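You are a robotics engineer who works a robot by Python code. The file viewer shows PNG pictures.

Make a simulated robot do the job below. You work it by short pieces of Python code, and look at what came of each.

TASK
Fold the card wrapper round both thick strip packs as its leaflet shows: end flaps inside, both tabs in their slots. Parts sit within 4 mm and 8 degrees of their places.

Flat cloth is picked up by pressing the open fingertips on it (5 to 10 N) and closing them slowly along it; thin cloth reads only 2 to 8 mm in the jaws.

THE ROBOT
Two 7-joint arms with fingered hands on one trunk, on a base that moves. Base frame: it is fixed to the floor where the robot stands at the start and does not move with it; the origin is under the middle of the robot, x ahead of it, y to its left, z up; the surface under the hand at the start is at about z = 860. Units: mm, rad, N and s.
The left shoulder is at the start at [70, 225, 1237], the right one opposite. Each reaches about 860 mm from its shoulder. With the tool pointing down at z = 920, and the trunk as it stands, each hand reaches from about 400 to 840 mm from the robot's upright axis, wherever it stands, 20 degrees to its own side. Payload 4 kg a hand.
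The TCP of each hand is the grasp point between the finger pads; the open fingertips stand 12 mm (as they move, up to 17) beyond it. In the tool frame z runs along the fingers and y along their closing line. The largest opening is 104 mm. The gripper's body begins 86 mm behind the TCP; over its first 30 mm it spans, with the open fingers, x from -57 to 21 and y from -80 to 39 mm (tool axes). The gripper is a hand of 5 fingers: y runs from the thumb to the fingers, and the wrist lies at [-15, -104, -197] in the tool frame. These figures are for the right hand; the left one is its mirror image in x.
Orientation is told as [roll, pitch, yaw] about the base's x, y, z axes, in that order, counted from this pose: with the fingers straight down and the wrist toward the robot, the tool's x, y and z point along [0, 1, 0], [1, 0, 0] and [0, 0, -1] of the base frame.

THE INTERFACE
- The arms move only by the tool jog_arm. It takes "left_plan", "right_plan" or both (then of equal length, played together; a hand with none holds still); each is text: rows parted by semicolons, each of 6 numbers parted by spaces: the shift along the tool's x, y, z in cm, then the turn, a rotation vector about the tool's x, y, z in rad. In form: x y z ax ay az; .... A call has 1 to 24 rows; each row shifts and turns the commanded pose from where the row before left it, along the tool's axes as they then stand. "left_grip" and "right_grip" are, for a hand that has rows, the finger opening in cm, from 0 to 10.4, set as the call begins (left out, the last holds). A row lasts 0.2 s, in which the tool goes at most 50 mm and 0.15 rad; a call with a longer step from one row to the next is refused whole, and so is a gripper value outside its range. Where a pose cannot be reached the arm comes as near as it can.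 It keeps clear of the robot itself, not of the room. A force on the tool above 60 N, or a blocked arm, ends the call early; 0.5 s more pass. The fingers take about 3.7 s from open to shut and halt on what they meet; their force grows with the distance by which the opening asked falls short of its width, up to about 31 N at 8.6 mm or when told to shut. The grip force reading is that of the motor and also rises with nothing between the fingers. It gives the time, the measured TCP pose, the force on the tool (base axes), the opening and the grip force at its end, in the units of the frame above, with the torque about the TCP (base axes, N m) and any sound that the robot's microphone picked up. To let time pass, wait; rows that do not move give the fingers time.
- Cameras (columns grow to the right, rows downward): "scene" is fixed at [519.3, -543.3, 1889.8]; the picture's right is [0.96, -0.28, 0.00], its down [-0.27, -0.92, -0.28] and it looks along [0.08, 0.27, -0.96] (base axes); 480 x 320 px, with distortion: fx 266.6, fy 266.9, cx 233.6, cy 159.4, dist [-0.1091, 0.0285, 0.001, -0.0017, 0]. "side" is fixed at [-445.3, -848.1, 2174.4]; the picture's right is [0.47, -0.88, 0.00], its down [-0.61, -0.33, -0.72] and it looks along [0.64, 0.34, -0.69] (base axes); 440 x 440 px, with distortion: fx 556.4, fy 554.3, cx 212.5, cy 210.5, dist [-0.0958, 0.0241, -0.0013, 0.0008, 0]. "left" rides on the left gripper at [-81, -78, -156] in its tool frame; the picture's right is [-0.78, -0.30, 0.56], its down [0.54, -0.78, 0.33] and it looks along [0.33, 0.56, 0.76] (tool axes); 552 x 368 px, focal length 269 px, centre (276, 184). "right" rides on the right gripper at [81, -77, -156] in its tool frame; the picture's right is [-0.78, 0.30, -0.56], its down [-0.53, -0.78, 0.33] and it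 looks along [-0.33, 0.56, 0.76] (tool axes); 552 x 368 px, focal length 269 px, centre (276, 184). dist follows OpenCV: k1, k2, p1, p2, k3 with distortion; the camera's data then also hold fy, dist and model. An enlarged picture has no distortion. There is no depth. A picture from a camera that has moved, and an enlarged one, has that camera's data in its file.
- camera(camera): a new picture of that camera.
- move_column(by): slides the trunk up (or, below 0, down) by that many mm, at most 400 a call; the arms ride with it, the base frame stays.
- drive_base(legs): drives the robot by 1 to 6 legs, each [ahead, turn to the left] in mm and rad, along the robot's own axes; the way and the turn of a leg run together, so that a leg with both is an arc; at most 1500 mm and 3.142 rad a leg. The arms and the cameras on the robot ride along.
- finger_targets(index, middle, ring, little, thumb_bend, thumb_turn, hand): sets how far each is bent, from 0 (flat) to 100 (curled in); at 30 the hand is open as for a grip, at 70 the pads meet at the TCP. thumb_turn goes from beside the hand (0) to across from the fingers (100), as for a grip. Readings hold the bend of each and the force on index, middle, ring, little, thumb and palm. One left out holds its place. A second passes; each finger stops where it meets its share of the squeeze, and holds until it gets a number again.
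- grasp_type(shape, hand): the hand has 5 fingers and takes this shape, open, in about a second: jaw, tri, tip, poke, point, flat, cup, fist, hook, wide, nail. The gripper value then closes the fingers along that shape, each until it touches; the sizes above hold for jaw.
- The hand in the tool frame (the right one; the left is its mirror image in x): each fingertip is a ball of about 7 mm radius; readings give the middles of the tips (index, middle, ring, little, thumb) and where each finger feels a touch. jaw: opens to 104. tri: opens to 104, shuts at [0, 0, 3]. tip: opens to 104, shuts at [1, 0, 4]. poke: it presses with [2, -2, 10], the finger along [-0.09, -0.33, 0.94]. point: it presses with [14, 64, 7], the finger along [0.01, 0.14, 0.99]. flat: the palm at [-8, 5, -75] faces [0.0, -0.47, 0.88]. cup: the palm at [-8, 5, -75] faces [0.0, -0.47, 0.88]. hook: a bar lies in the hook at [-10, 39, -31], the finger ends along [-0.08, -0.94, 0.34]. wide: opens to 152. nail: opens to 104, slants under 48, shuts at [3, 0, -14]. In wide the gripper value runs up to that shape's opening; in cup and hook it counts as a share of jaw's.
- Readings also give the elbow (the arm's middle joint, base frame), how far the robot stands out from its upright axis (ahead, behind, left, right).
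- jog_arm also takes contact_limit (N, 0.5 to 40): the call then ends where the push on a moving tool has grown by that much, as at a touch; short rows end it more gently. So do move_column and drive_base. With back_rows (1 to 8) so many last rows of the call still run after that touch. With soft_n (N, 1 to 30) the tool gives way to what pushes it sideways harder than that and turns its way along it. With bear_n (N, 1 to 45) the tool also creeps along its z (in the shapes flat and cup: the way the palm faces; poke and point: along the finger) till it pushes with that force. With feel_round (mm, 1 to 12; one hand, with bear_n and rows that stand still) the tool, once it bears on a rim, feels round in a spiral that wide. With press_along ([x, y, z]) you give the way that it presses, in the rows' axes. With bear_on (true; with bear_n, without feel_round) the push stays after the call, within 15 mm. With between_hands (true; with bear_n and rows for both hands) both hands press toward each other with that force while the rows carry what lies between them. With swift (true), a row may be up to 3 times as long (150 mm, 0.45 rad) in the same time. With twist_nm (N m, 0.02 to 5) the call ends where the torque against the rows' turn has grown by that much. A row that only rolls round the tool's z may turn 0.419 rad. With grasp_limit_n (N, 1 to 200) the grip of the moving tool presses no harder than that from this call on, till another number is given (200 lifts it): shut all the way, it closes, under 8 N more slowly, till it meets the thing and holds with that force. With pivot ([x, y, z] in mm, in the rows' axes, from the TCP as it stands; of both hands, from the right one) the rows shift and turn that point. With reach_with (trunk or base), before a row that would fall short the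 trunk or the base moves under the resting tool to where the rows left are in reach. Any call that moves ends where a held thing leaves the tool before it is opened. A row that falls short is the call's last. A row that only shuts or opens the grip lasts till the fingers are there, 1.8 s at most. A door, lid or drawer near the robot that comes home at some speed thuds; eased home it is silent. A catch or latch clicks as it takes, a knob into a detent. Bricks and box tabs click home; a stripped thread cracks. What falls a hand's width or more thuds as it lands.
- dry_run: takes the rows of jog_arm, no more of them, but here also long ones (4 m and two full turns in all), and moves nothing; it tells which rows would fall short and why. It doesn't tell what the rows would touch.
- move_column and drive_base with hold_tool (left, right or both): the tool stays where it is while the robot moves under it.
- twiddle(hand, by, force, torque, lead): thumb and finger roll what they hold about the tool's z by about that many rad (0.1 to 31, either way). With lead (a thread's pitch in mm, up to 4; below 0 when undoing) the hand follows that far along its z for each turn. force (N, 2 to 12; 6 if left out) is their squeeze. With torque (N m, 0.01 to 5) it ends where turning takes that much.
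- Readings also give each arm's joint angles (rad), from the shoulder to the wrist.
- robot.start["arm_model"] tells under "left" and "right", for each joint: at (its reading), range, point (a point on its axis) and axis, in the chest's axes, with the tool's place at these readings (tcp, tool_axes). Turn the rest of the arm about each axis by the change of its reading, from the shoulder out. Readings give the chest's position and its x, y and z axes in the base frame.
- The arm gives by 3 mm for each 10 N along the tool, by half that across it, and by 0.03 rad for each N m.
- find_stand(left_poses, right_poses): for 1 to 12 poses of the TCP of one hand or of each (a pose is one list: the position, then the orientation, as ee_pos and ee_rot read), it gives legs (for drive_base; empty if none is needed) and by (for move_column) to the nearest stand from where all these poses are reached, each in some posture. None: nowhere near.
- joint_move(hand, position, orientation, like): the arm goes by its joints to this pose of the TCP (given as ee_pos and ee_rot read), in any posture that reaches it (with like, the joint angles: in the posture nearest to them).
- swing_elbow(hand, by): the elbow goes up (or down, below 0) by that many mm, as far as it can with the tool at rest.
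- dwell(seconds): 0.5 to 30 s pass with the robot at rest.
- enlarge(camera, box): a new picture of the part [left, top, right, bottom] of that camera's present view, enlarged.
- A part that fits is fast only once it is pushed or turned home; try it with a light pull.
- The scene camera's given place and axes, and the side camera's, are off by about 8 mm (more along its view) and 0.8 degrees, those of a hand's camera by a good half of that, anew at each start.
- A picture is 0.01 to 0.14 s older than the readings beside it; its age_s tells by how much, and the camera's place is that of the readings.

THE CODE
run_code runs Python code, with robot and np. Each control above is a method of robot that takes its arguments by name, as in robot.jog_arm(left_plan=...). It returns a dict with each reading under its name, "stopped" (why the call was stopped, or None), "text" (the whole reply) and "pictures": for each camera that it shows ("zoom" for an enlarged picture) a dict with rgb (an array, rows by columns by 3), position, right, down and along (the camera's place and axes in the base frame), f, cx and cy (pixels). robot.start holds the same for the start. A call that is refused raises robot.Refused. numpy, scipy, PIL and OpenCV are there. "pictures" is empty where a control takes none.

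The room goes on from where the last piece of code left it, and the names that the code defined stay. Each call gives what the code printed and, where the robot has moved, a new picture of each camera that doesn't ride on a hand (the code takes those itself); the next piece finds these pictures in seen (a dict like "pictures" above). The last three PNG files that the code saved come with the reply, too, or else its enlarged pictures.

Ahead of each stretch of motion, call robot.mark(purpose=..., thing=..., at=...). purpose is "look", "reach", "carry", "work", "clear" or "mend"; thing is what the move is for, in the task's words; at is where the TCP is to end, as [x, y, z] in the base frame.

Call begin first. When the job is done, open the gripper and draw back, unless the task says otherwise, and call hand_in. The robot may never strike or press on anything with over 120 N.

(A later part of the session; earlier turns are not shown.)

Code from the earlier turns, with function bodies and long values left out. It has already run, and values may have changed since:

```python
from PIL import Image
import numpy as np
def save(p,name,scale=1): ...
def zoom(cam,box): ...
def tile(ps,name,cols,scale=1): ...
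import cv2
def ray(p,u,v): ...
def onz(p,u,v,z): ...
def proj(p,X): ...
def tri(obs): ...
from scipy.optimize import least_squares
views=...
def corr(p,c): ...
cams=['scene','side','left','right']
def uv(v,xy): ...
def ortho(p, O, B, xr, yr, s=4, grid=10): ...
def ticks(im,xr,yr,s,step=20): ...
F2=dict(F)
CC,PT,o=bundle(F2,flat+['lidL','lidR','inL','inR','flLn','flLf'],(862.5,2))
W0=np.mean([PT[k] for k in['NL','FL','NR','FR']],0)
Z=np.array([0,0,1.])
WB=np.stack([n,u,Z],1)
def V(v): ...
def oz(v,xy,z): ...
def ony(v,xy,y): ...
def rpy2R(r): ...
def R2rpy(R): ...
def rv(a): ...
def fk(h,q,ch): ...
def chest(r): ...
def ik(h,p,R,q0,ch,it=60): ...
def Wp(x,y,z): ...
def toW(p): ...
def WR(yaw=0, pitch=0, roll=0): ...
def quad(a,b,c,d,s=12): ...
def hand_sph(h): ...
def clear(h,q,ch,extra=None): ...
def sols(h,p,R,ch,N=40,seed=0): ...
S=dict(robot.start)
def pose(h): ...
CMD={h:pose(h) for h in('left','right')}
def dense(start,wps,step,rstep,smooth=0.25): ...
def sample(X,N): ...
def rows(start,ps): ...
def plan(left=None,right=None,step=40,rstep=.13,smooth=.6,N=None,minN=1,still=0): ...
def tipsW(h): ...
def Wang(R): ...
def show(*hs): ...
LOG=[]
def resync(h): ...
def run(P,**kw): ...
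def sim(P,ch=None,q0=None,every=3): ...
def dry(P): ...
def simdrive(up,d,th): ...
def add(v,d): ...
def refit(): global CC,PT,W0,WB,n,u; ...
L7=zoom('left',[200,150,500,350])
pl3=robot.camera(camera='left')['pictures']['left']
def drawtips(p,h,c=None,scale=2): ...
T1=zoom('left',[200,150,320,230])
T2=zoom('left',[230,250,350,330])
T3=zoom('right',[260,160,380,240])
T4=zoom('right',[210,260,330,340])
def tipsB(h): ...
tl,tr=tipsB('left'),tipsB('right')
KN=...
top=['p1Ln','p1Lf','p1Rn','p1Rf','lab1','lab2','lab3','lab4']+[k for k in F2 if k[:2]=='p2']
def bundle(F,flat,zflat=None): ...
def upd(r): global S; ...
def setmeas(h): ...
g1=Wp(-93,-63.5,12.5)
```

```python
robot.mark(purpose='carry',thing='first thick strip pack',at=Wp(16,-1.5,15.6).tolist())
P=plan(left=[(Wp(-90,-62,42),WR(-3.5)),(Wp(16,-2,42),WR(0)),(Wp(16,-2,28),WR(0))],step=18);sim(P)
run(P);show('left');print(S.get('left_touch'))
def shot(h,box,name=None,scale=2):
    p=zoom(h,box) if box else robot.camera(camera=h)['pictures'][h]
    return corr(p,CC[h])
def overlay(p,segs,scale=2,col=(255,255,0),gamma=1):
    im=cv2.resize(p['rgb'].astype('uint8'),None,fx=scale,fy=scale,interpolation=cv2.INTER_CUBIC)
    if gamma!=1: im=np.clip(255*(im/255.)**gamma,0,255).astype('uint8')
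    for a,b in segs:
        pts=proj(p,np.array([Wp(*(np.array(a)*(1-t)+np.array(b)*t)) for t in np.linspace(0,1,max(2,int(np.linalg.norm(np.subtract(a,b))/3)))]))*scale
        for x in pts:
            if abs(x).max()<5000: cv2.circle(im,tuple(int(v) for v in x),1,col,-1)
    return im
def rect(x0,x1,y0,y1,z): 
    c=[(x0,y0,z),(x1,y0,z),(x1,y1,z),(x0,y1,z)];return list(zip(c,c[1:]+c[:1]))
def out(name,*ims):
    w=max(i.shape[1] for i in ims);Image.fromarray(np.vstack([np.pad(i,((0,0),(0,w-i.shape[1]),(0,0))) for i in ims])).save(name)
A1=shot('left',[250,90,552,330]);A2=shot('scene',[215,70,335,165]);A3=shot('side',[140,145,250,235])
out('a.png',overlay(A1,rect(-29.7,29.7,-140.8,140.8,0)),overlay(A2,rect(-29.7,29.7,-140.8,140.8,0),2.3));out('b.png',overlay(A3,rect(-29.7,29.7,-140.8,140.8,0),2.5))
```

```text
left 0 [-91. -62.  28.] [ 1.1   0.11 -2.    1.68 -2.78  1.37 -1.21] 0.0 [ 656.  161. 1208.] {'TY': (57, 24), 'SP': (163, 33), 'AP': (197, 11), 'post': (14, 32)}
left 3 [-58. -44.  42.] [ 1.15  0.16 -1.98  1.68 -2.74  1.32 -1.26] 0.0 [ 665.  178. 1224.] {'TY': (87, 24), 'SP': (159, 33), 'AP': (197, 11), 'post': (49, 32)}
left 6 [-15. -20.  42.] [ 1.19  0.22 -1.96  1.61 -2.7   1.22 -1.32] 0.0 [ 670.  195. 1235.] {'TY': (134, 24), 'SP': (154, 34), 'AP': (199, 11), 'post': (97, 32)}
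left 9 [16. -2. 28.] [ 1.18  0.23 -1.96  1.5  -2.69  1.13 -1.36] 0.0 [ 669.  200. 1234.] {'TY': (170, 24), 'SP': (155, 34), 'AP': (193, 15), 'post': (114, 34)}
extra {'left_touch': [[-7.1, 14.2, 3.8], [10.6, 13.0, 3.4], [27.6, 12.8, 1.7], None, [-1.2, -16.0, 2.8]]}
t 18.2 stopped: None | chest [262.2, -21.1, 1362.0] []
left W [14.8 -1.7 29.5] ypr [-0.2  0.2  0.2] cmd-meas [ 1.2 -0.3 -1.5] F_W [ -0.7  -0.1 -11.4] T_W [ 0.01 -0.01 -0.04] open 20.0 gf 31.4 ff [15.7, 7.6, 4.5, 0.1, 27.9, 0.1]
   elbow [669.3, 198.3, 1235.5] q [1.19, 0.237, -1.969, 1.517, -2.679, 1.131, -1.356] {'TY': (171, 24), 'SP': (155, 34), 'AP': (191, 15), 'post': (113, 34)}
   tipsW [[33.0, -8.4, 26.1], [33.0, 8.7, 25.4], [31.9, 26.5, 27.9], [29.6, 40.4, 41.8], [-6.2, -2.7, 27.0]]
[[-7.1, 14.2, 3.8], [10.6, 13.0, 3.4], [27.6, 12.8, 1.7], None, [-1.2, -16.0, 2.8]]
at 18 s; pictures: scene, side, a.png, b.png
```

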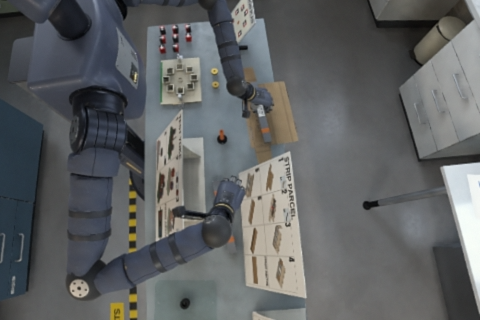

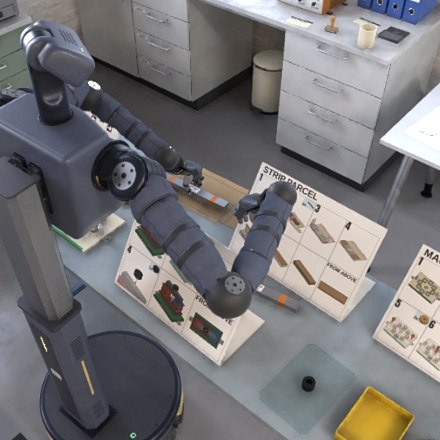

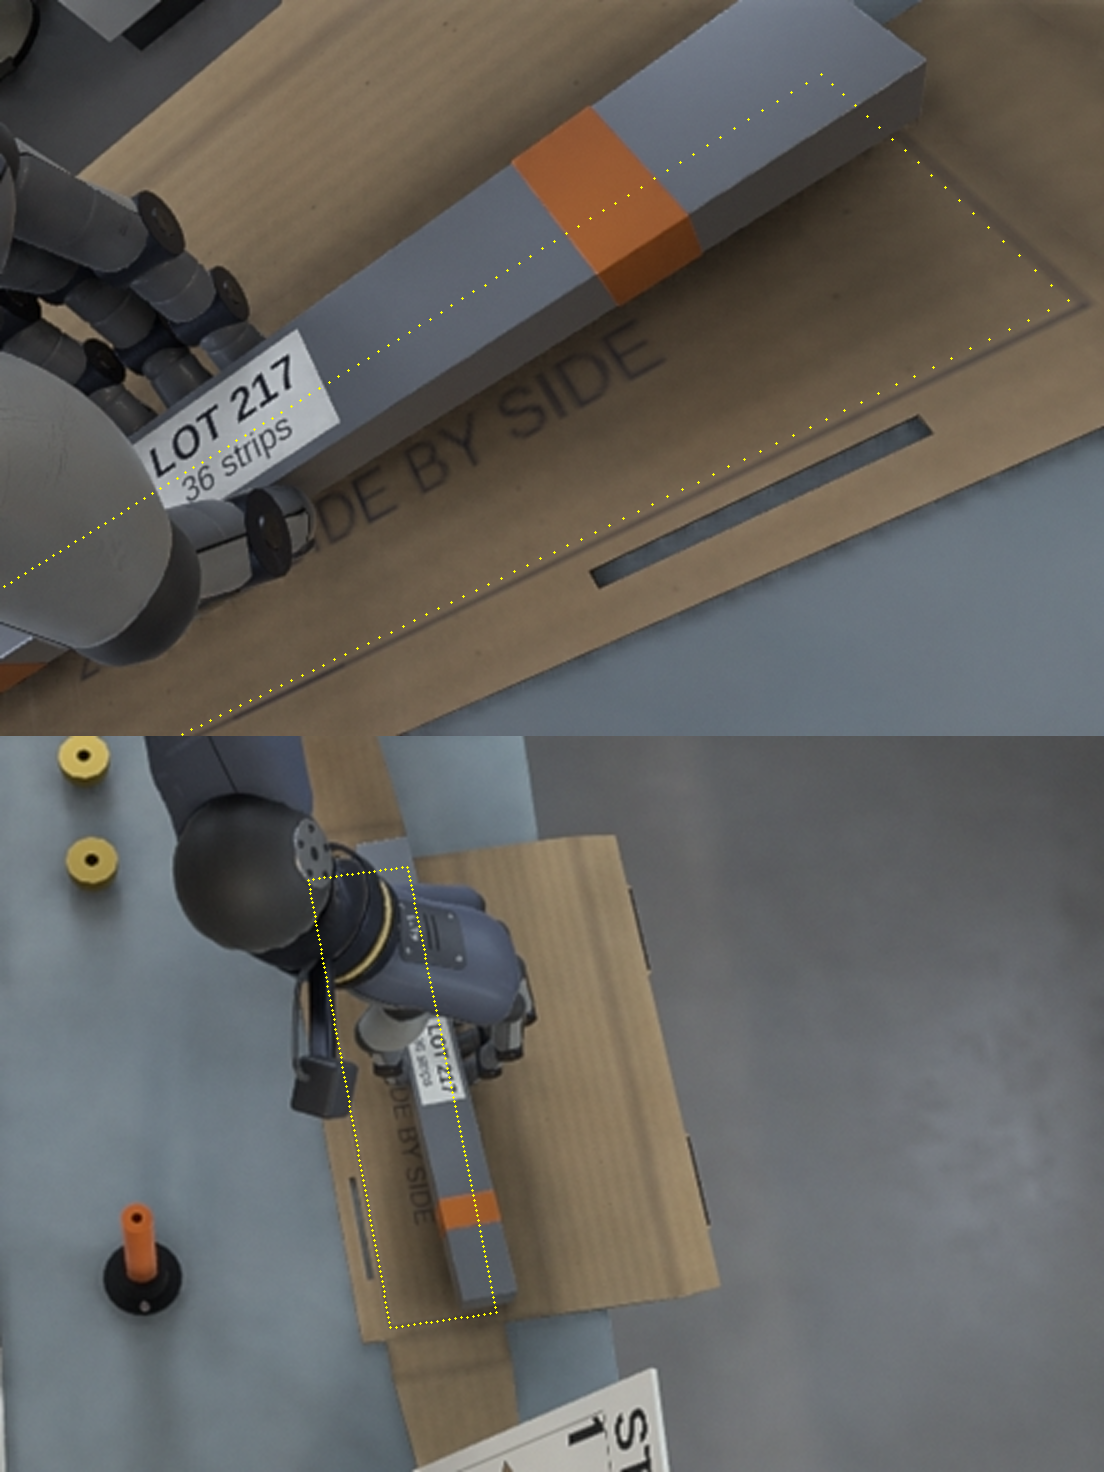

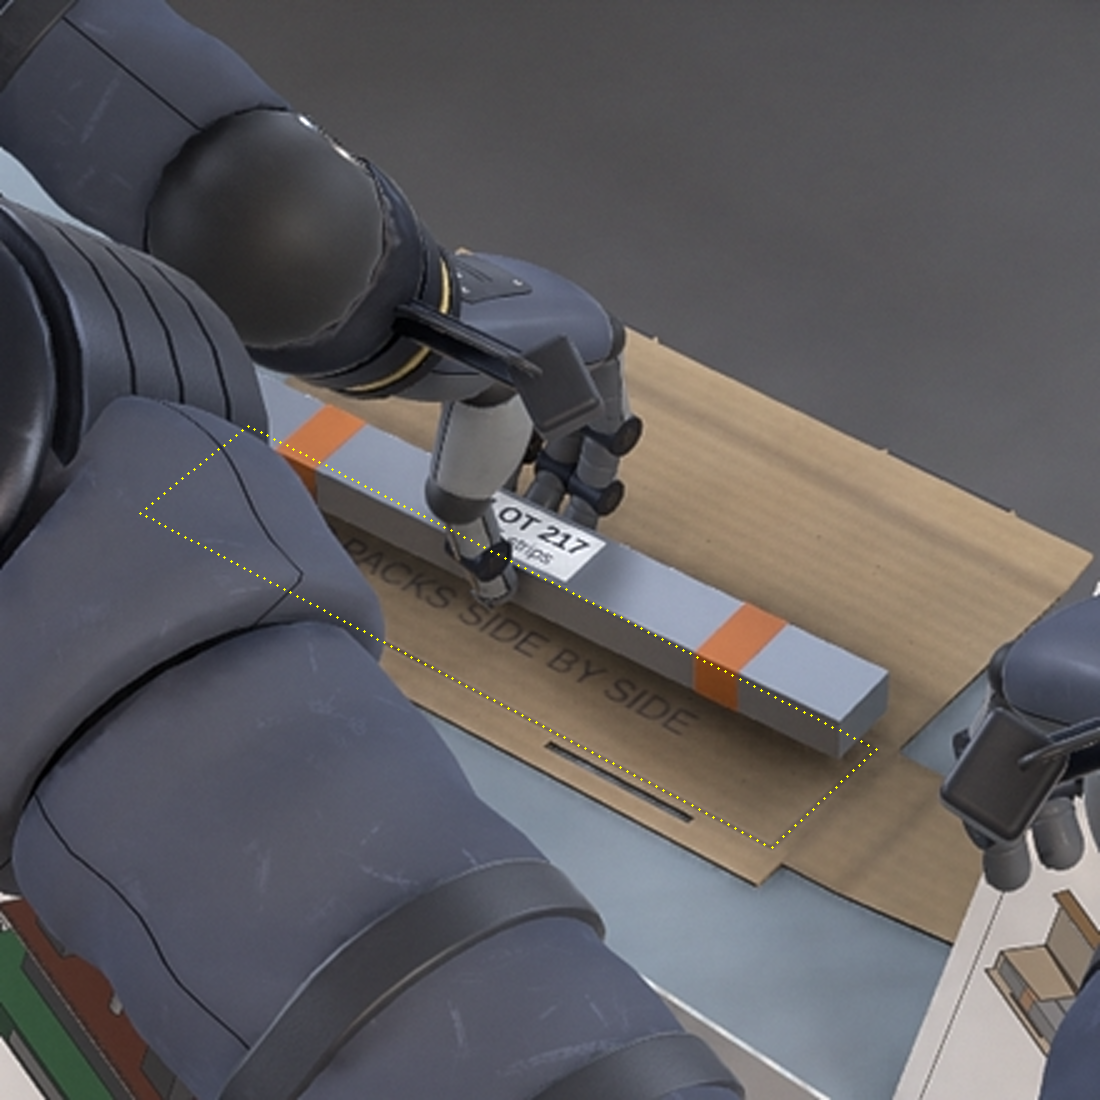

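```python
def align(p,obs,rot=False):
    # shift the camera so that known wrapper points match
    def f(x):
        q=corr(p,np.r_[0,0,0,x[3:]]);q['position']=p['position']+WB@x[:3];return q
    def res(x): return np.r_[np.concatenate([(proj(f(x),Wp(*w))-np.array(xy))/.7 for xy,w in obs]),x[:3]/1.2,x[3:]/.002]
    o=least_squares(res,np.zeros(6));print('align',o.x.round(3),round(o.cost,1));return f(o.x)
A1c=align(A1,[(np.array((1090,304))/2,(-29.7,-140.8,0)),(np.array((594,580))/2,(-35.5,-49.5,0)),(np.array((927,424))/2,(-35.5,-111.2,0))])
A2c=align(A2,[(np.array((615,835-736))/2.3,toW(PT['lidL'])),(np.array((720,1285-736))/2.3,toW(PT['lidR'])),(np.array((363,1342-736))/2.3,toW(PT['B']))])
A3c=align(A3,[(np.array((761,884))/2.5,toW(PT['B'])),(np.array((1093,551))/2.5,toW(PT['lidR'])),(np.array((901,747))/2.5,toW(PT['inR']))])
for a,b,c in[((926,62),(463,1301),(839,723)),((595,273),(440,1198),(693,651)),((512,161),(493,1190),(745,603)),((341,422),(421,1105),(566,582)),((299,330),(465,1099),(606,545))]:
    X,e=tri([(A1c,a[0]/2,a[1]/2),(A2c,b[0]/2.3,(b[1]-736)/2.3),(A3c,c[0]/2.5,c[1]/2.5)]);print(toW(X).round(1),e)
for b in[(357,843),(404,837)]: print(toW(onz(A2c,b[0]/2.3,(b[1]-736)/2.3,W0[2]+33)))
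```

```text
align [ 1.913  1.107 -1.386  0.    -0.001 -0.   ] 3.0
align [-0.056 -0.263  0.173 -0.     0.     0.   ] 0.4
align [-0.106  0.121 -0.008 -0.    -0.     0.001] 1.5
[   7.5 -140.8   28.5] [0.5, 0.4, 0.8]
[  5.5 -81.1  29.7] [0.7, 0.4, 1.0]
[ 35.2 -80.6  29.9] [0.7, 0.3, 0.9]
[  5.4 -25.4  30.9] [0.6, 0.3, 0.4]
[ 30.3 -24.1  29.2] [0.5, 0.7, 0.8]
[ -2.581 140.356  33.   ]
[ 24.813 140.273  33.   ]
at 18 s; pictures: none, as the robot has not moved
```

```python
def rel(h,d=(0,0,0),yaw=0,pitch=0,roll=0,base=None):
    p,R=base or CMD[h];Q=WB@rv(np.radians([roll,0,0]))@rv(np.radians([0,pitch,0]))@rv(np.radians([0,0,yaw]))@WB.T
    return (p+WB@np.array(d,float),Q@R)
run(plan(left=[rel('left',(-1.8,0.2,-6),yaw=-2.3,roll=-.6),rel('left',(-1.8,0.2,-14),yaw=-2.3,roll=-.6)],step=2.5,smooth=.3),contact_limit=6);show('left')
A1=shot('left',[250,80,552,330]);A2=shot('scene',[215,70,335,165]);A3=shot('side',[140,145,250,235])
M=rect(-29.7,29.7,-140.8,140.8,0)+rect(0,30,-140.5,140.5,19.8)
out('a.png',overlay(A1,M),overlay(A2,M,2.3));out('b.png',overlay(A3,M,2.5))
```

```text
extra {'left_touch': [[-7.8, 14.3, 4.1], [11.8, 14.4, 3.6], [26.9, 13.2, 0.2], None, [-0.2, -15.5, 2.8]]}
t 19.7 stopped: None | chest [262.2, -21.3, 1362.0] []
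left W [13.6 -2.3 15.6] ypr [-2.3  0.1 -0.7] cmd-meas [ 0.6  0.5 -1.6] F_W [  0.1  -0.5 -10.6] T_W [-0.03 -0.01  0.01] open 20.0 gf 30.5 ff [15.1, 8.0, 5.8, 0.0, 28.9, 0.1]
   elbow [669.8, 202.9, 1228.7] q [1.169, 0.243, -1.983, 1.496, -2.714, 1.073, -1.36] {'TY': (175, 24), 'SP': (159, 34), 'AP': (187, 15), 'post': (101, 34)}
   tipsW [[31.5, -9.7, 12.4], [32.1, 7.3, 11.4], [32.0, 25.2, 15.4], [29.9, 39.5, 27.3], [-7.4, -2.5, 13.0]]
at 20 s; pictures: scene, side, a.png, b.png
```

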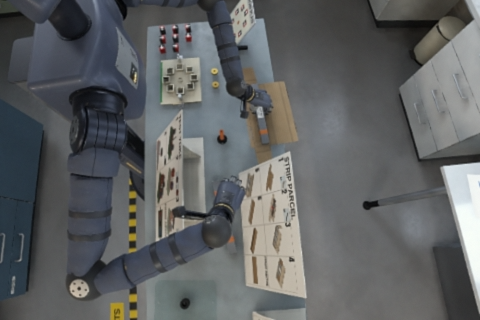

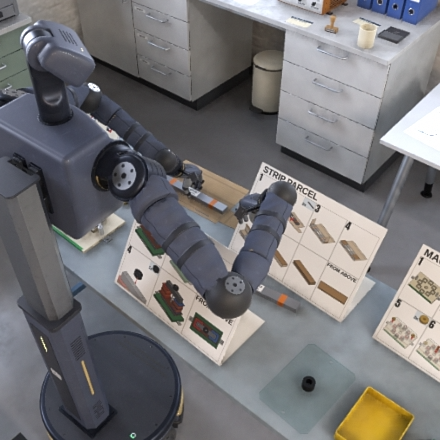

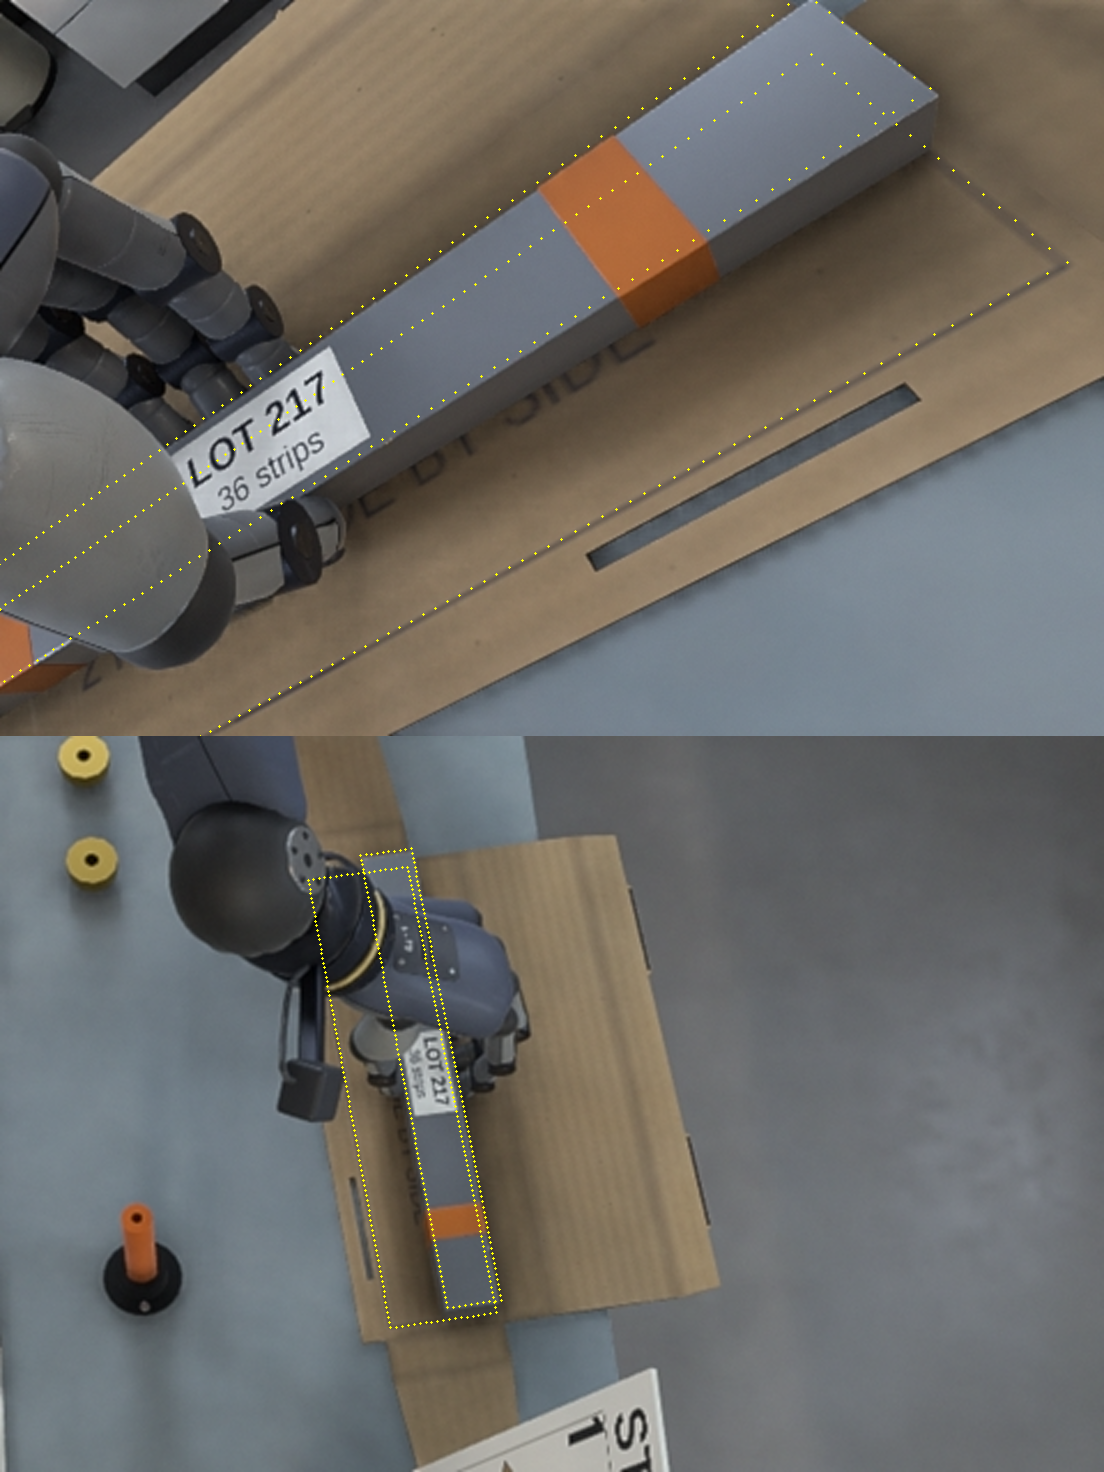

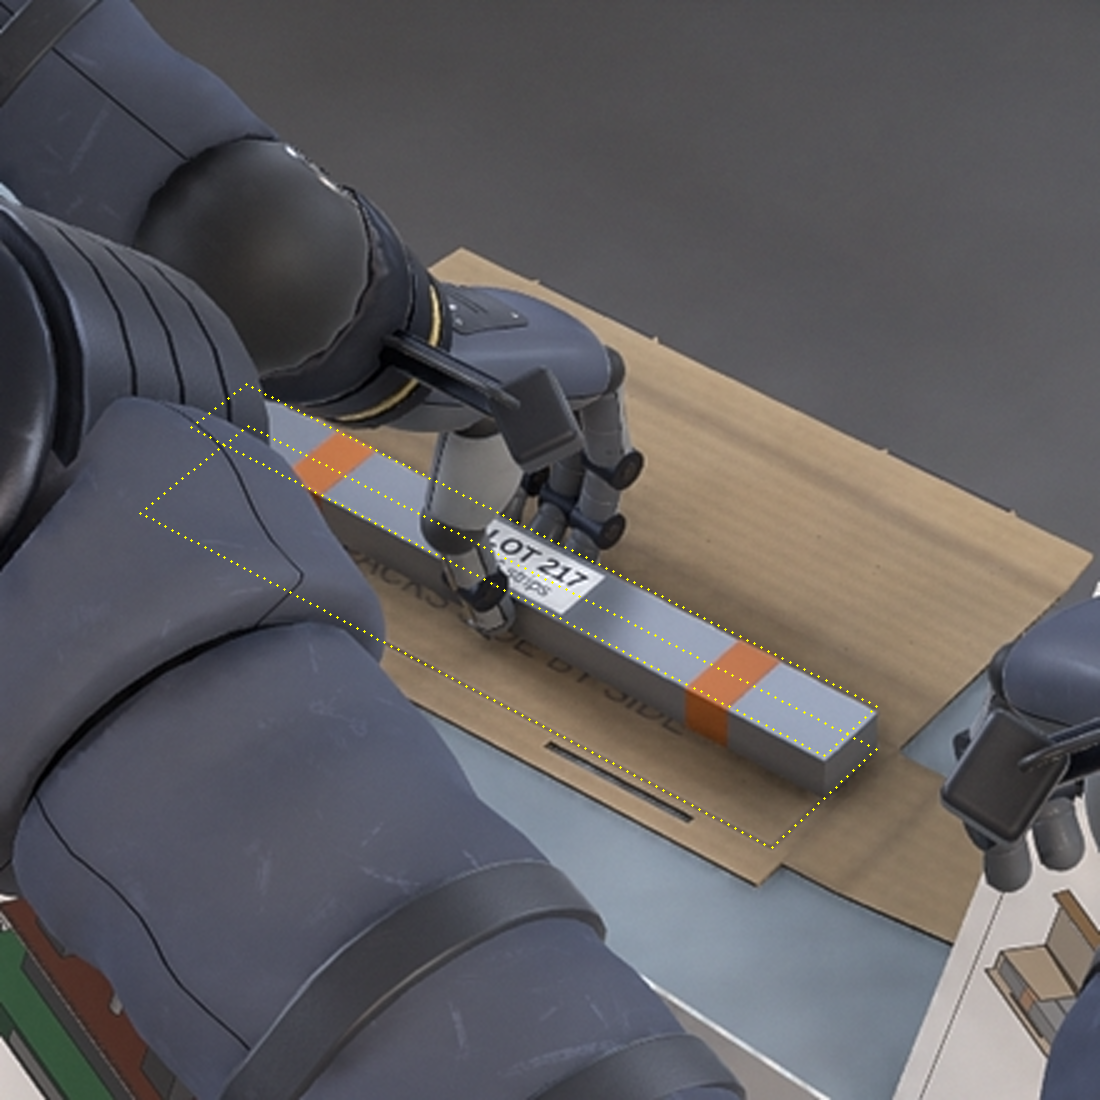

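```python
run(plan(left=[rel('left',(0.3,0,-4))],step=1.3),contact_limit=8);show('left')
if S['left_wrist_force'][2]>-6:
    robot.mark(purpose='clear',thing='first thick strip pack',at=Wp(0,215,70).tolist())
    run(plan(left=[CMD['left']]),left_grip=4.6);show('left')
A1=shot('left',[250,80,552,330]);A3=shot('side',[180,180,240,235])
out('a.png',overlay(A1,M),overlay(A3,M,2))
```

```text
extra {'left_touch': [[-7.8, 14.0, 4.3], [11.6, 14.5, 4.7], [26.8, 13.1, -0.3], None, [0.0, -16.2, 3.2]], 'stopped in row 4 (left hand)': "the force on the tool changed by as much as was asked; the commanded pose now lies on the row's line, as far along as the tool got"}
STOP stopped in row 4 (left hand): the force on the tool changed by as much as was asked; the commanded pose now lies on the row's line, as far along as the tool got
t 21.3 stopped: stopped in row 4 (left hand): the force on the tool changed by as much as was asked; the commanded pose now lies on the row's line, as far along as the tool got | chest [262.0, -21.2, 1361.9] []
left W [14.5 -2.2 16.1] ypr [-2.2  0.1 -0.7] cmd-meas [-0.1  0.1  2.5] F_W [ 0.6 -0.8 -8.2] T_W [-0.02 -0.   -0.01] open 20.0 gf 30.3 ff [15.3, 8.3, 6.0, 0.0, 28.8, 0.0]
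   elbow [668.4, 201.1, 1231.6] q [1.169, 0.243, -1.983, 1.494, -2.714, 1.073, -1.361] {'TY': (176, 24), 'SP': (160, 34), 'AP': (187, 15), 'post': (101, 34)}
   tipsW [[32.4, -9.7, 12.9], [33.0, 7.4, 11.9], [32.9, 25.3, 15.9], [30.8, 39.5, 27.8], [-6.5, -2.5, 13.5]]
at 21 s; pictures: scene, side, a.png
```

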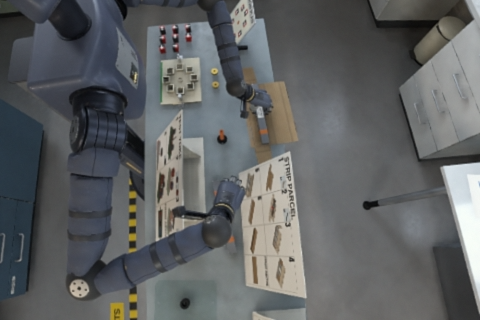

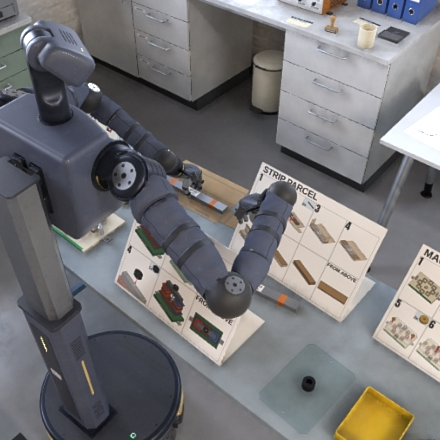

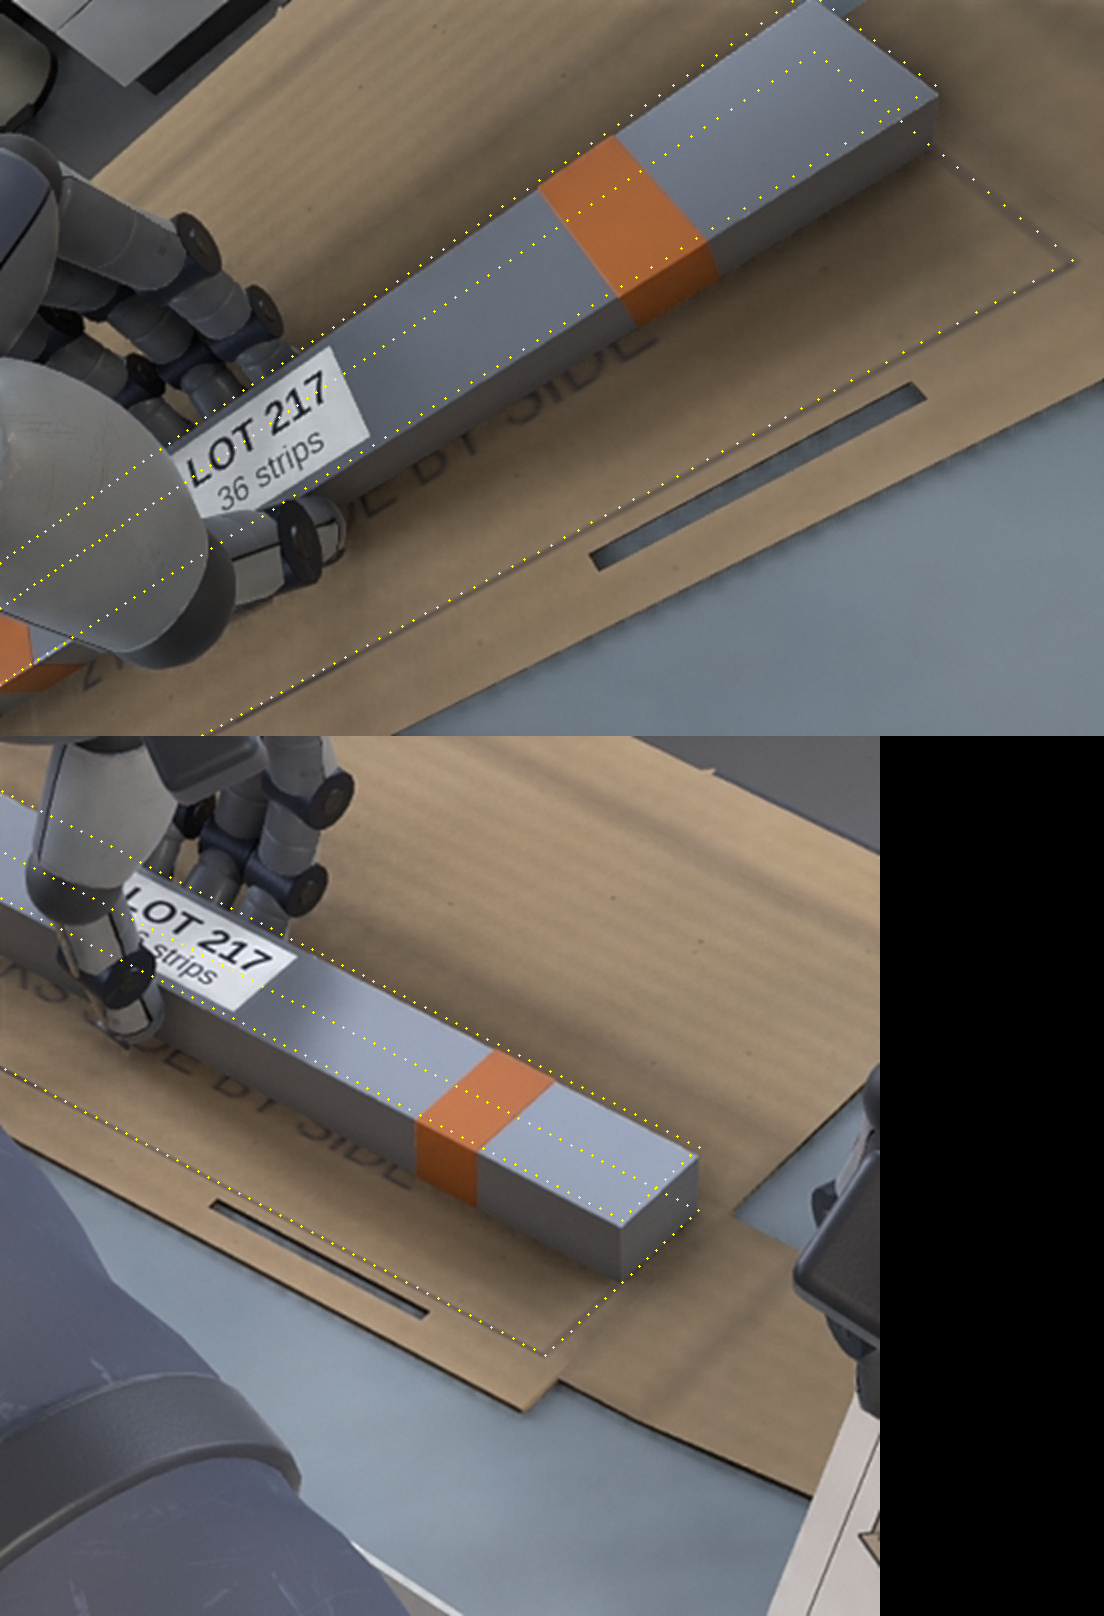

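```python
def resync(h): setmeas(h)
setmeas('left')
robot.mark(purpose='clear',thing='first thick strip pack',at=Wp(0,215,60).tolist())
run(plan(left=[CMD['left']]),left_grip=4.8)
P=plan(left=[(Wp(14,0,60),WR(-2)),(Wp(0,215,60),WR(0))],step=35);sim(P);dry(P)
run(P,left_grip=7.5);show('left')
ch=chest(S)
c2=np.mean([PT['p2l%d'%i] for i in(1,2,3,4)],0);print(toW(c2),toW((PT['p2Lf']+PT['p2Rn'])/2))
d=toW(PT['p2Lf'])-toW(PT['p2Rf']);y2=np.degrees(np.arctan2(-d[0],d[1]));print(y2)
pre=(Wp(-197,-403,110),WR(180+y2))
q0=np.array(S['right_joint angles'])
for q in sorted([q for q in sols('right',*pre,ch,150) if q[5]<0 and q[6]<0 and q[1]<1.57],key=lambda q:q[0]):
    cl=[clear('right',q0+(q-q0)*t,ch) for t in np.linspace(0,1,9)]
    print(q,fk('right',q,ch)[2][3].round(),min(c['TY'][0] for c in cl),min(c['SP'][0] for c in cl),[toW(fk('right',q0+(q-q0)*t,ch)[0]).round().tolist() for t in(.25,.5,.75)])
```

```text
extra {'left_mean force': [0.53, -0.01, -0.93], 'right_mean force': [-0.01, -0.09, 0.11]}
left 0 [14.  3. 45.] [ 1.22  0.28 -1.97  1.57 -2.67  1.12 -1.38] 0.0 [ 673.  212. 1247.] {'TY': (170, 24), 'SP': (168, 34), 'AP': (196, 15), 'post': (125, 34)}
left 3 [ 8. 86. 60.] [ 1.28  0.51 -2.    1.76 -2.71  1.08 -1.39] 0.0 [ 666.  287. 1270.] {'TY': (199, 34), 'SP': (248, 34), 'AP': (176, 27), 'post': (158, 34)}
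left 6 [  2. 183.  60.] [ 1.31  0.77 -2.06  1.85 -2.78  0.95 -1.43] 0.0 [ 635.  364. 1290.] {'TY': (241, 34), 'SP': (341, 34), 'AP': (80, 27), 'post': (217, 34)}
left 7 [  0. 215.  60.] [ 1.32  0.85 -2.08  1.86 -2.79  0.89 -1.45] 0.0 [ 621.  386. 1297.] {'TY': (261, 34), 'SP': (373, 34), 'AP': (50, 27), 'post': (242, 34)}
['every row is in reach']
t 25.3 stopped: None | chest [259.8, -22.5, 1363.6] []
left W [  1.7 216.3  56.8] ypr [ 0.  -0.2  0.1] cmd-meas [-1.7 -1.3  3.2] F_W [ 0.4 -0.3  0.1] T_W [ 0.02 -0.01 -0.04] open 74.4 gf 0.0 ff [0.0, 0.1, 0.0, 0.0, 0.0, 0.0]
   elbow [619.5, 389.3, 1291.3] q [1.302, 0.855, -2.059, 1.859, -2.803, 0.894, -1.459] {'TY': (261, 34), 'SP': (373, 34), 'AP': (49, 27), 'post': (241, 34)}
   tipsW [[45.7, 210.0, 53.0], [45.5, 227.7, 52.4], [46.9, 244.1, 55.7], [47.8, 259.6, 71.3], [-44.2, 216.6, 53.5]]
[-196.781 -405.257   16.699] [-196.899 -405.227   16.669]
5.1021946117240775
[ 0.437  1.116 -0.772  1.807  1.384 -1.987 -2.662] [ 324. -555. 1227.] 36 74 [[-194.0, -371.0, 175.0], [-197.0, -373.0, 137.0], [-197.0, -381.0, 114.0]]
[ 0.438  1.116 -0.773  1.807  1.384 -1.987 -2.662] [ 324. -555. 1227.] 37 74 [[-194.0, -371.0, 175.0], [-197.0, -373.0, 137.0], [-197.0, -381.0, 114.0]]
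[ 0.878  1.215 -1.347  1.807  1.544 -1.78  -2.638] [ 347. -571. 1282.] 54 74 [[-185.0, -344.0, 174.0], [-185.0, -334.0, 135.0], [-188.0, -351.0, 113.0]]
[ 0.904  1.217 -1.379  1.807  1.552 -1.77  -2.638] [ 349. -572. 1284.] 54 74 [[-185.0, -342.0, 173.0], [-184.0, -332.0, 135.0], [-188.0, -350.0, 112.0]]
[ 0.912  1.218 -1.389  1.807  1.554 -1.767 -2.638] [ 349. -572. 1285.] 54 74 [[-184.0, -342.0, 173.0], [-184.0, -331.0, 135.0], [-188.0, -349.0, 112.0]]
[ 0.916  1.218 -1.394  1.807  1.555 -1.766 -2.638] [ 349. -572. 1285.] 54 74 [[-184.0, -342.0, 173.0], [-184.0, -330.0, 135.0], [-188.0, -349.0, 112.0]]
[ 1.797  1.049 -2.546  1.807  1.867 -1.351 -2.696] [ 418. -560. 1386.] 37 69 [[-175.0, -271.0, 168.0], [-181.0, -211.0, 128.0], [-191.0, -254.0, 96.0]]
at 25 s; pictures: scene, side
```

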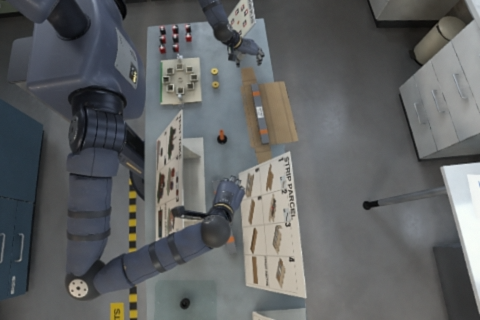

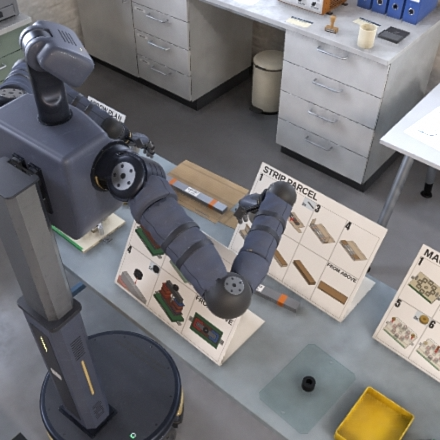

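```python
setmeas('left')
pre=(Wp(-197,-408,120),WR(180+y2))
qpre,e,a=ik('right',*pre,[1.12,1.22,-1.65,1.807,1.62,-1.68,-2.64],ch);print(qpre,e)
for t in np.linspace(0,1,7):
    q=q0+(qpre-q0)*t;f=fk('right',q,ch);print(toW(f[0]).round(),Wang(f[1]).round(),clear('right',q,ch))
old=CMD['right'];CMD['right']=pre
P=plan(right=[(Wp(-197,-408,12.5),WR(180+y2)),(Wp(-195,-400,45),WR(180+y2)),(Wp(-175,-330,125),WR(178)),(Wp(-90,-110,125),WR(176)),(Wp(-45,-10,60),WR(180)),(Wp(-35,-2,16),WR(180))],step=30)
sim(P,ch,{'right':qpre},every=2);CMD['right']=old
```

```text
[ 1.141  1.242 -1.643  1.818  1.618 -1.712 -2.648] 0.000527433887261912
[-186. -366.  226.] [65.  0.  0.] {'TY': (88, 32), 'SP': (143, 29), 'AP': (689, 30), 'post': (304, 30)}
[-182. -341.  190.] [85. -3. -1.] {'TY': (69, 33), 'SP': (131, 29), 'AP': (652, 29), 'post': (260, 30)}
[-180. -321.  162.] [106.  -6.  -1.] {'TY': (60, 33), 'SP': (124, 32), 'AP': (621, 29), 'post': (221, 29)}
[-179. -315.  139.] [128.  -8.   0.] {'TY': (58, 16), 'SP': (102, 32), 'AP': (610, 29), 'post': (197, 29)}
[-182. -327.  123.] [149.  -8.   1.] {'TY': (69, 15), 'SP': (86, 32), 'AP': (622, 29), 'post': (197, 29)}
[-187. -359.  116.] [169.  -6.   1.] {'TY': (87, 16), 'SP': (77, 32), 'AP': (656, 27), 'post': (225, 29)}
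[-197. -408.  120.] [-175.   -0.   -0.] {'TY': (93, 29), 'SP': (79, 32), 'AP': (680, 24), 'post': (276, 29)}
right 0 [-197. -408.   90.] [ 1.09  1.2  -1.67  1.76  1.59 -1.65 -2.67] 0.0 [ 364. -572. 1299.] {'TY': (95, 16), 'SP': (64, 32), 'AP': (676, 24), 'post': (267, 27)}
right 2 [-197. -408.   33.] [ 1.01  1.11 -1.71  1.62  1.55 -1.54 -2.71] 0.0 [ 382. -561. 1274.] {'TY': (72, 16), 'SP': (35, 32), 'AP': (670, 24), 'post': (252, 27)}
right 4 [-193. -393.   51.] [ 1.04  1.11 -1.69  1.67  1.57 -1.57 -2.65] 0.0 [ 384. -562. 1278.] {'TY': (80, 16), 'SP': (41, 32), 'AP': (657, 24), 'post': (241, 27)}
right 6 [-182. -356.   96.] [ 1.1   1.1  -1.64  1.77  1.66 -1.65 -2.49] 0.0 [ 392. -561. 1287.] {'TY': (101, 15), 'SP': (57, 32), 'AP': (630, 24), 'post': (215, 29)}
right 8 [-168. -311.  124.] [ 1.15  1.03 -1.61  1.81  1.73 -1.69 -2.33] 0.0 [ 416. -552. 1287.] {'TY': (114, 11), 'SP': (62, 32), 'AP': (594, 24), 'post': (184, 29)}
right 10 [-146. -255.  125.] [ 1.16  0.87 -1.59  1.75  1.76 -1.68 -2.22] 0.0 [ 459. -526. 1273.] {'TY': (112, 10), 'SP': (48, 32), 'AP': (538, 25), 'post': (139, 29)}
right 12 [-125. -200.  125.] [ 1.17  0.71 -1.58  1.66  1.79 -1.68 -2.14] 0.0 [ 499. -492. 1261.] {'TY': (112, 9), 'SP': (54, 32), 'AP': (481, 25), 'post': (104, 29)}
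right 14 [-103. -144.  125.] [ 1.18  0.54 -1.57  1.53  1.8  -1.68 -2.09] 0.0 [ 535. -451. 1253.] {'TY': (113, 8), 'SP': (48, 34), 'AP': (422, 27), 'post': (92, 29)}
right 16 [-82. -92. 113.] [ 1.18  0.36 -1.58  1.35  1.8  -1.68 -2.1 ] 0.0 [ 564. -400. 1243.] {'TY': (111, 8), 'SP': (65, 34), 'AP': (365, 27), 'post': (87, 30)}
right 18 [-61. -45.  82.] [ 1.15  0.16 -1.6   1.08  1.77 -1.68 -2.21] 0.0 [ 583. -338. 1229.] {'TY': (103, 8), 'SP': (105, 17), 'AP': (312, 25), 'post': (87, 30)}
right 20 [-42.  -8.  44.] [ 1.11 -0.06 -1.63  0.7   1.73 -1.67 -2.39] 0.0 [ 588. -264. 1216.] {'TY': (90, 8), 'SP': (136, 16), 'AP': (271, 25), 'post': (104, 30)}
right 21 [-35.  -2.  16.] [ 1.07 -0.2  -1.64  0.4   1.71 -1.66 -2.55] 0.0 [ 582. -216. 1208.] {'TY': (79, 9), 'SP': (157, 34), 'AP': (263, 24), 'post': (111, 30)}
at 25 s; pictures: none, as the robot has not moved
```

```python
pre=(Wp(-199,-405,115),WR(180+y2,-4))
qpre,e,a=ik('right',*pre,qpre,ch);print(qpre,e,clear('right',qpre,ch))
robot.mark(purpose='reach',thing='second thick strip pack',at=Wp(-197,-405,13).tolist())
upd(robot.joint_move(hand='right',position=pre[0].tolist(),orientation=R2rpy(pre[1]).tolist(),like=qpre.tolist()))
CMD['right']=pre;show('right')
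def packM(cx,cy,yaw,z):
    c,s=np.cos(np.radians(yaw)),np.sin(np.radians(yaw));f=lambda p:(cx+c*p[0]-s*p[1],cy+s*p[0]+c*p[1],p[2])
    return [(f(a),f(b)) for a,b in rect(-15,15,-140.5,140.5,z)+rect(-12,12,-25,25,z)]
M2=packM(-196.8,-405.2,y2,16.5)
A1=shot('right',None);A2=shot('scene',[215,70,335,165])
out('a.png',overlay(A1,M2),overlay(A2,rect(-29.7,29.7,-140.8,140.8,0)+packM(15,0,0,18),2.3))
```

```text
[ 1.127  1.277 -1.645  1.88   1.573 -1.641 -2.621] 0.0017242894399040394 {'TY': (91, 29), 'SP': (83, 32), 'AP': (681, 24), 'post': (273, 29)}
t 29.7 stopped: None | chest [259.5, -21.9, 1363.7] []
right W [-199.2 -406.2  115.2] ypr [-174.8   -3.8    0.1] cmd-meas [ 0.2  1.2 -0.2] F_W [ 0.1  0.  -0.5] T_W [-0.    0.03 -0.01] open 63.1 gf 0.1 ff [0.1, 0.0, 0.0, 0.1, 0.1, 0.0]
   elbow [341.7, -577.6, 1308.4] q [1.075, 1.279, -1.585, 1.874, 1.564, -1.658, -2.632] {'TY': (90, 29), 'SP': (83, 32), 'AP': (682, 24), 'post': (274, 29)}
   tipsW [[-235.1, -415.8, 108.7], [-237.5, -398.6, 108.7], [-240.4, -382.3, 112.8], [-244.7, -366.9, 124.4], [-160.5, -401.2, 114.4]]
at 30 s; pictures: scene, side, a.png
```

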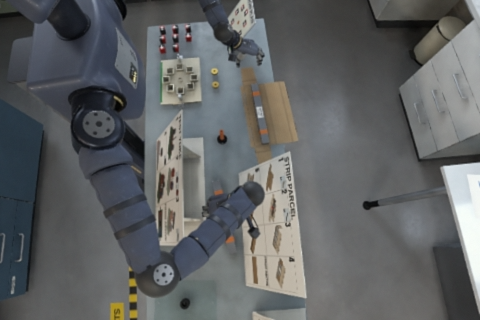

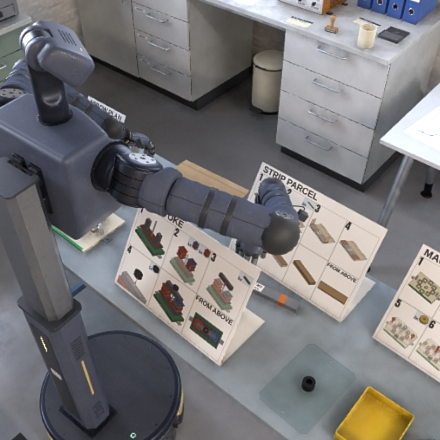

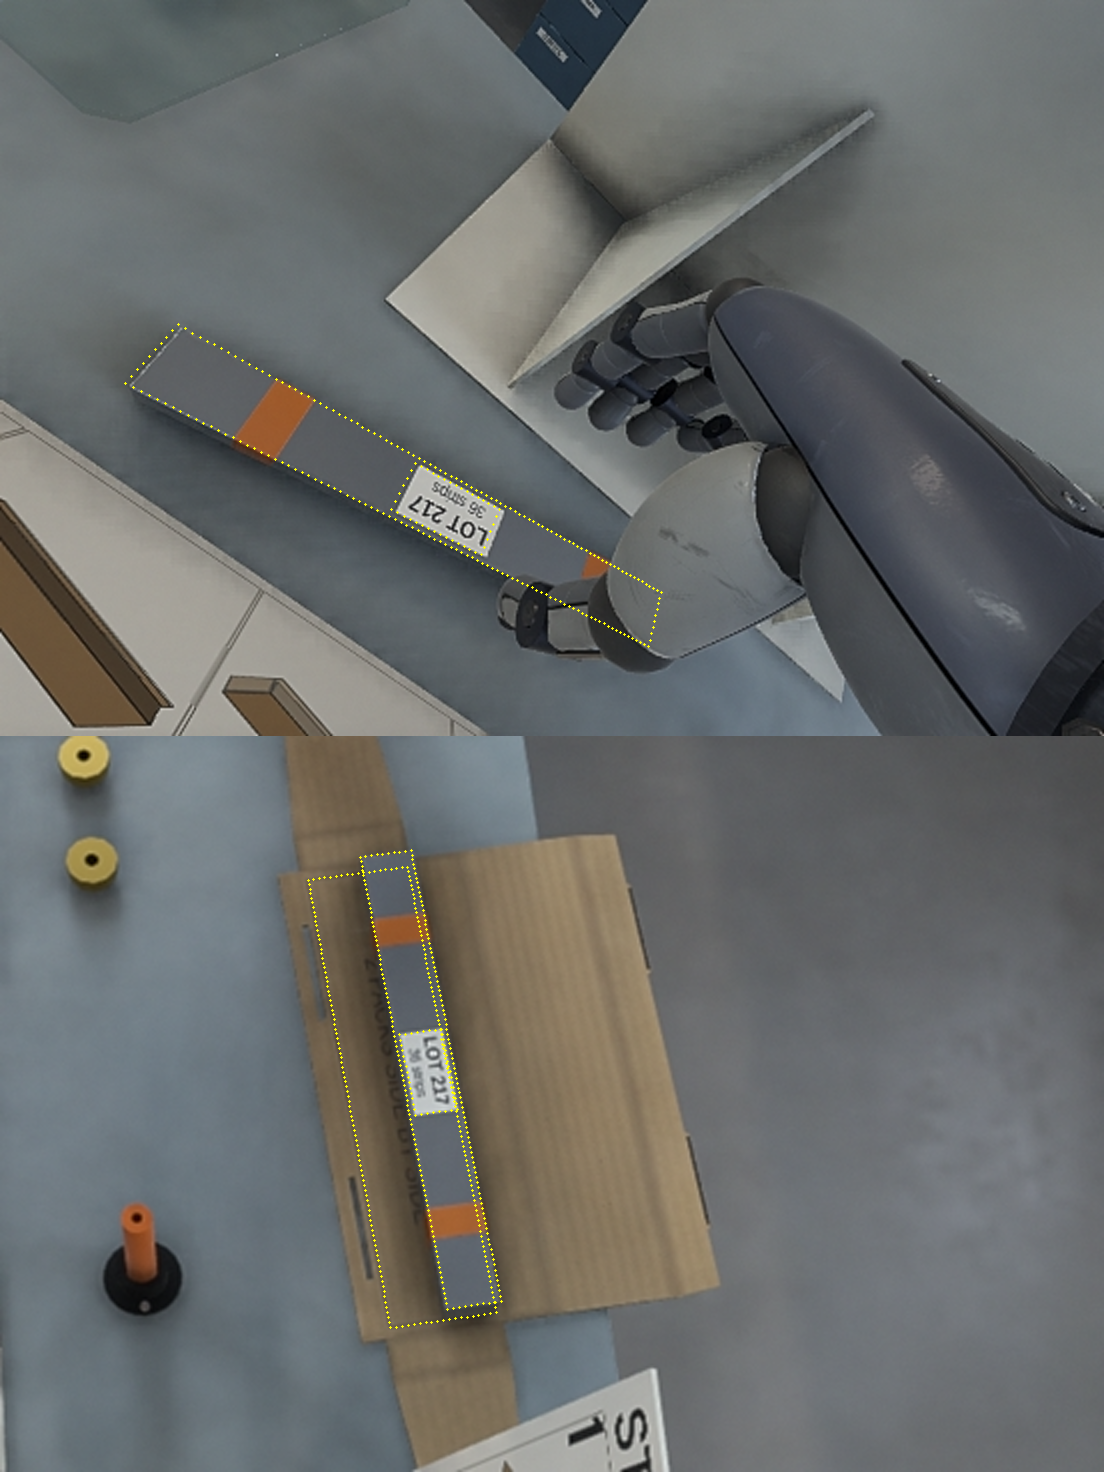

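```python
g2=(Wp(-198,-406,12.8),WR(180+y2+2,-4))
run(plan(right=[g2],step=22),right_grip=5.0);show('right')
assert np.linalg.norm(S['right_wrist_force'])<3
run(plan(right=[g2]),right_grip=0);show('right')
assert S['right_grasp_force']>25 and S['right_grip_width']>15
robot.mark(purpose='carry',thing='second thick strip pack',at=Wp(-37,-2,16).tolist())
P=plan(right=[(Wp(-198,-402,50),WR(182+y2,-4)),(Wp(-182,-335,135),WR(181,-4)),(Wp(-95,-125,135),WR(179,-4)),(Wp(-45,-12,65),WR(182,-4)),(Wp(-38,-2,30),WR(182.3,-4))],step=28)
sim(P,every=4);dry(P)
run(P);show('right')
A1=shot('right',[0,80,330,350]);A2=shot('scene',[215,70,335,165]);A3=shot('side',[140,145,250,235]);A4=shot('left',[300,20,552,260])
MW=rect(-29.7,29.7,-140.8,140.8,0)
M=MW+packM(-36,0,0,32)
out('a.png',overlay(A1,M),overlay(A2,M,2.3));out('b.png',overlay(A4,M,2),overlay(A3,M,2))
```

```text
extra {'right_touch': [[10.5, 33.2, 12.6], [-10.0, 30.3, 12.3], None, None, None]}
t 31.1 stopped: None | chest [259.0, -19.9, 1362.0] []
right W [-196.6 -405.5   13.2] ypr [-172.7   -3.5   -0.2] cmd-meas [-1.4 -0.5 -0.4] F_W [ 0.4 -0.5  6.6] T_W [-0.04  0.14  0.07] open 48.9 gf 0.0 ff [4.5, 0.7, 0.0, 0.0, 0.1, 0.0]
   elbow [374.3, -556.1, 1261.9] q [0.915, 1.112, -1.637, 1.635, 1.456, -1.478, -2.712] {'TY': (55, 16), 'SP': (29, 32), 'AP': (666, 24), 'post': (248, 27)}
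   tipsW [[-225.4, -414.9, 7.4], [-228.2, -398.0, 8.3], [-232.2, -383.4, 11.3], [-238.2, -367.8, 23.3], [-164.4, -401.4, 12.8]]
Traceback (most recent call last):
  File "code27", line 3, in <module>
    assert np.linalg.norm(S['right_wrist_force'])<3
           ^^^^^^^^^^^^^^^^^^^^^^^^^^^^^^^^^^^^^^^^
AssertionError
at 31 s; pictures: scene, side
```

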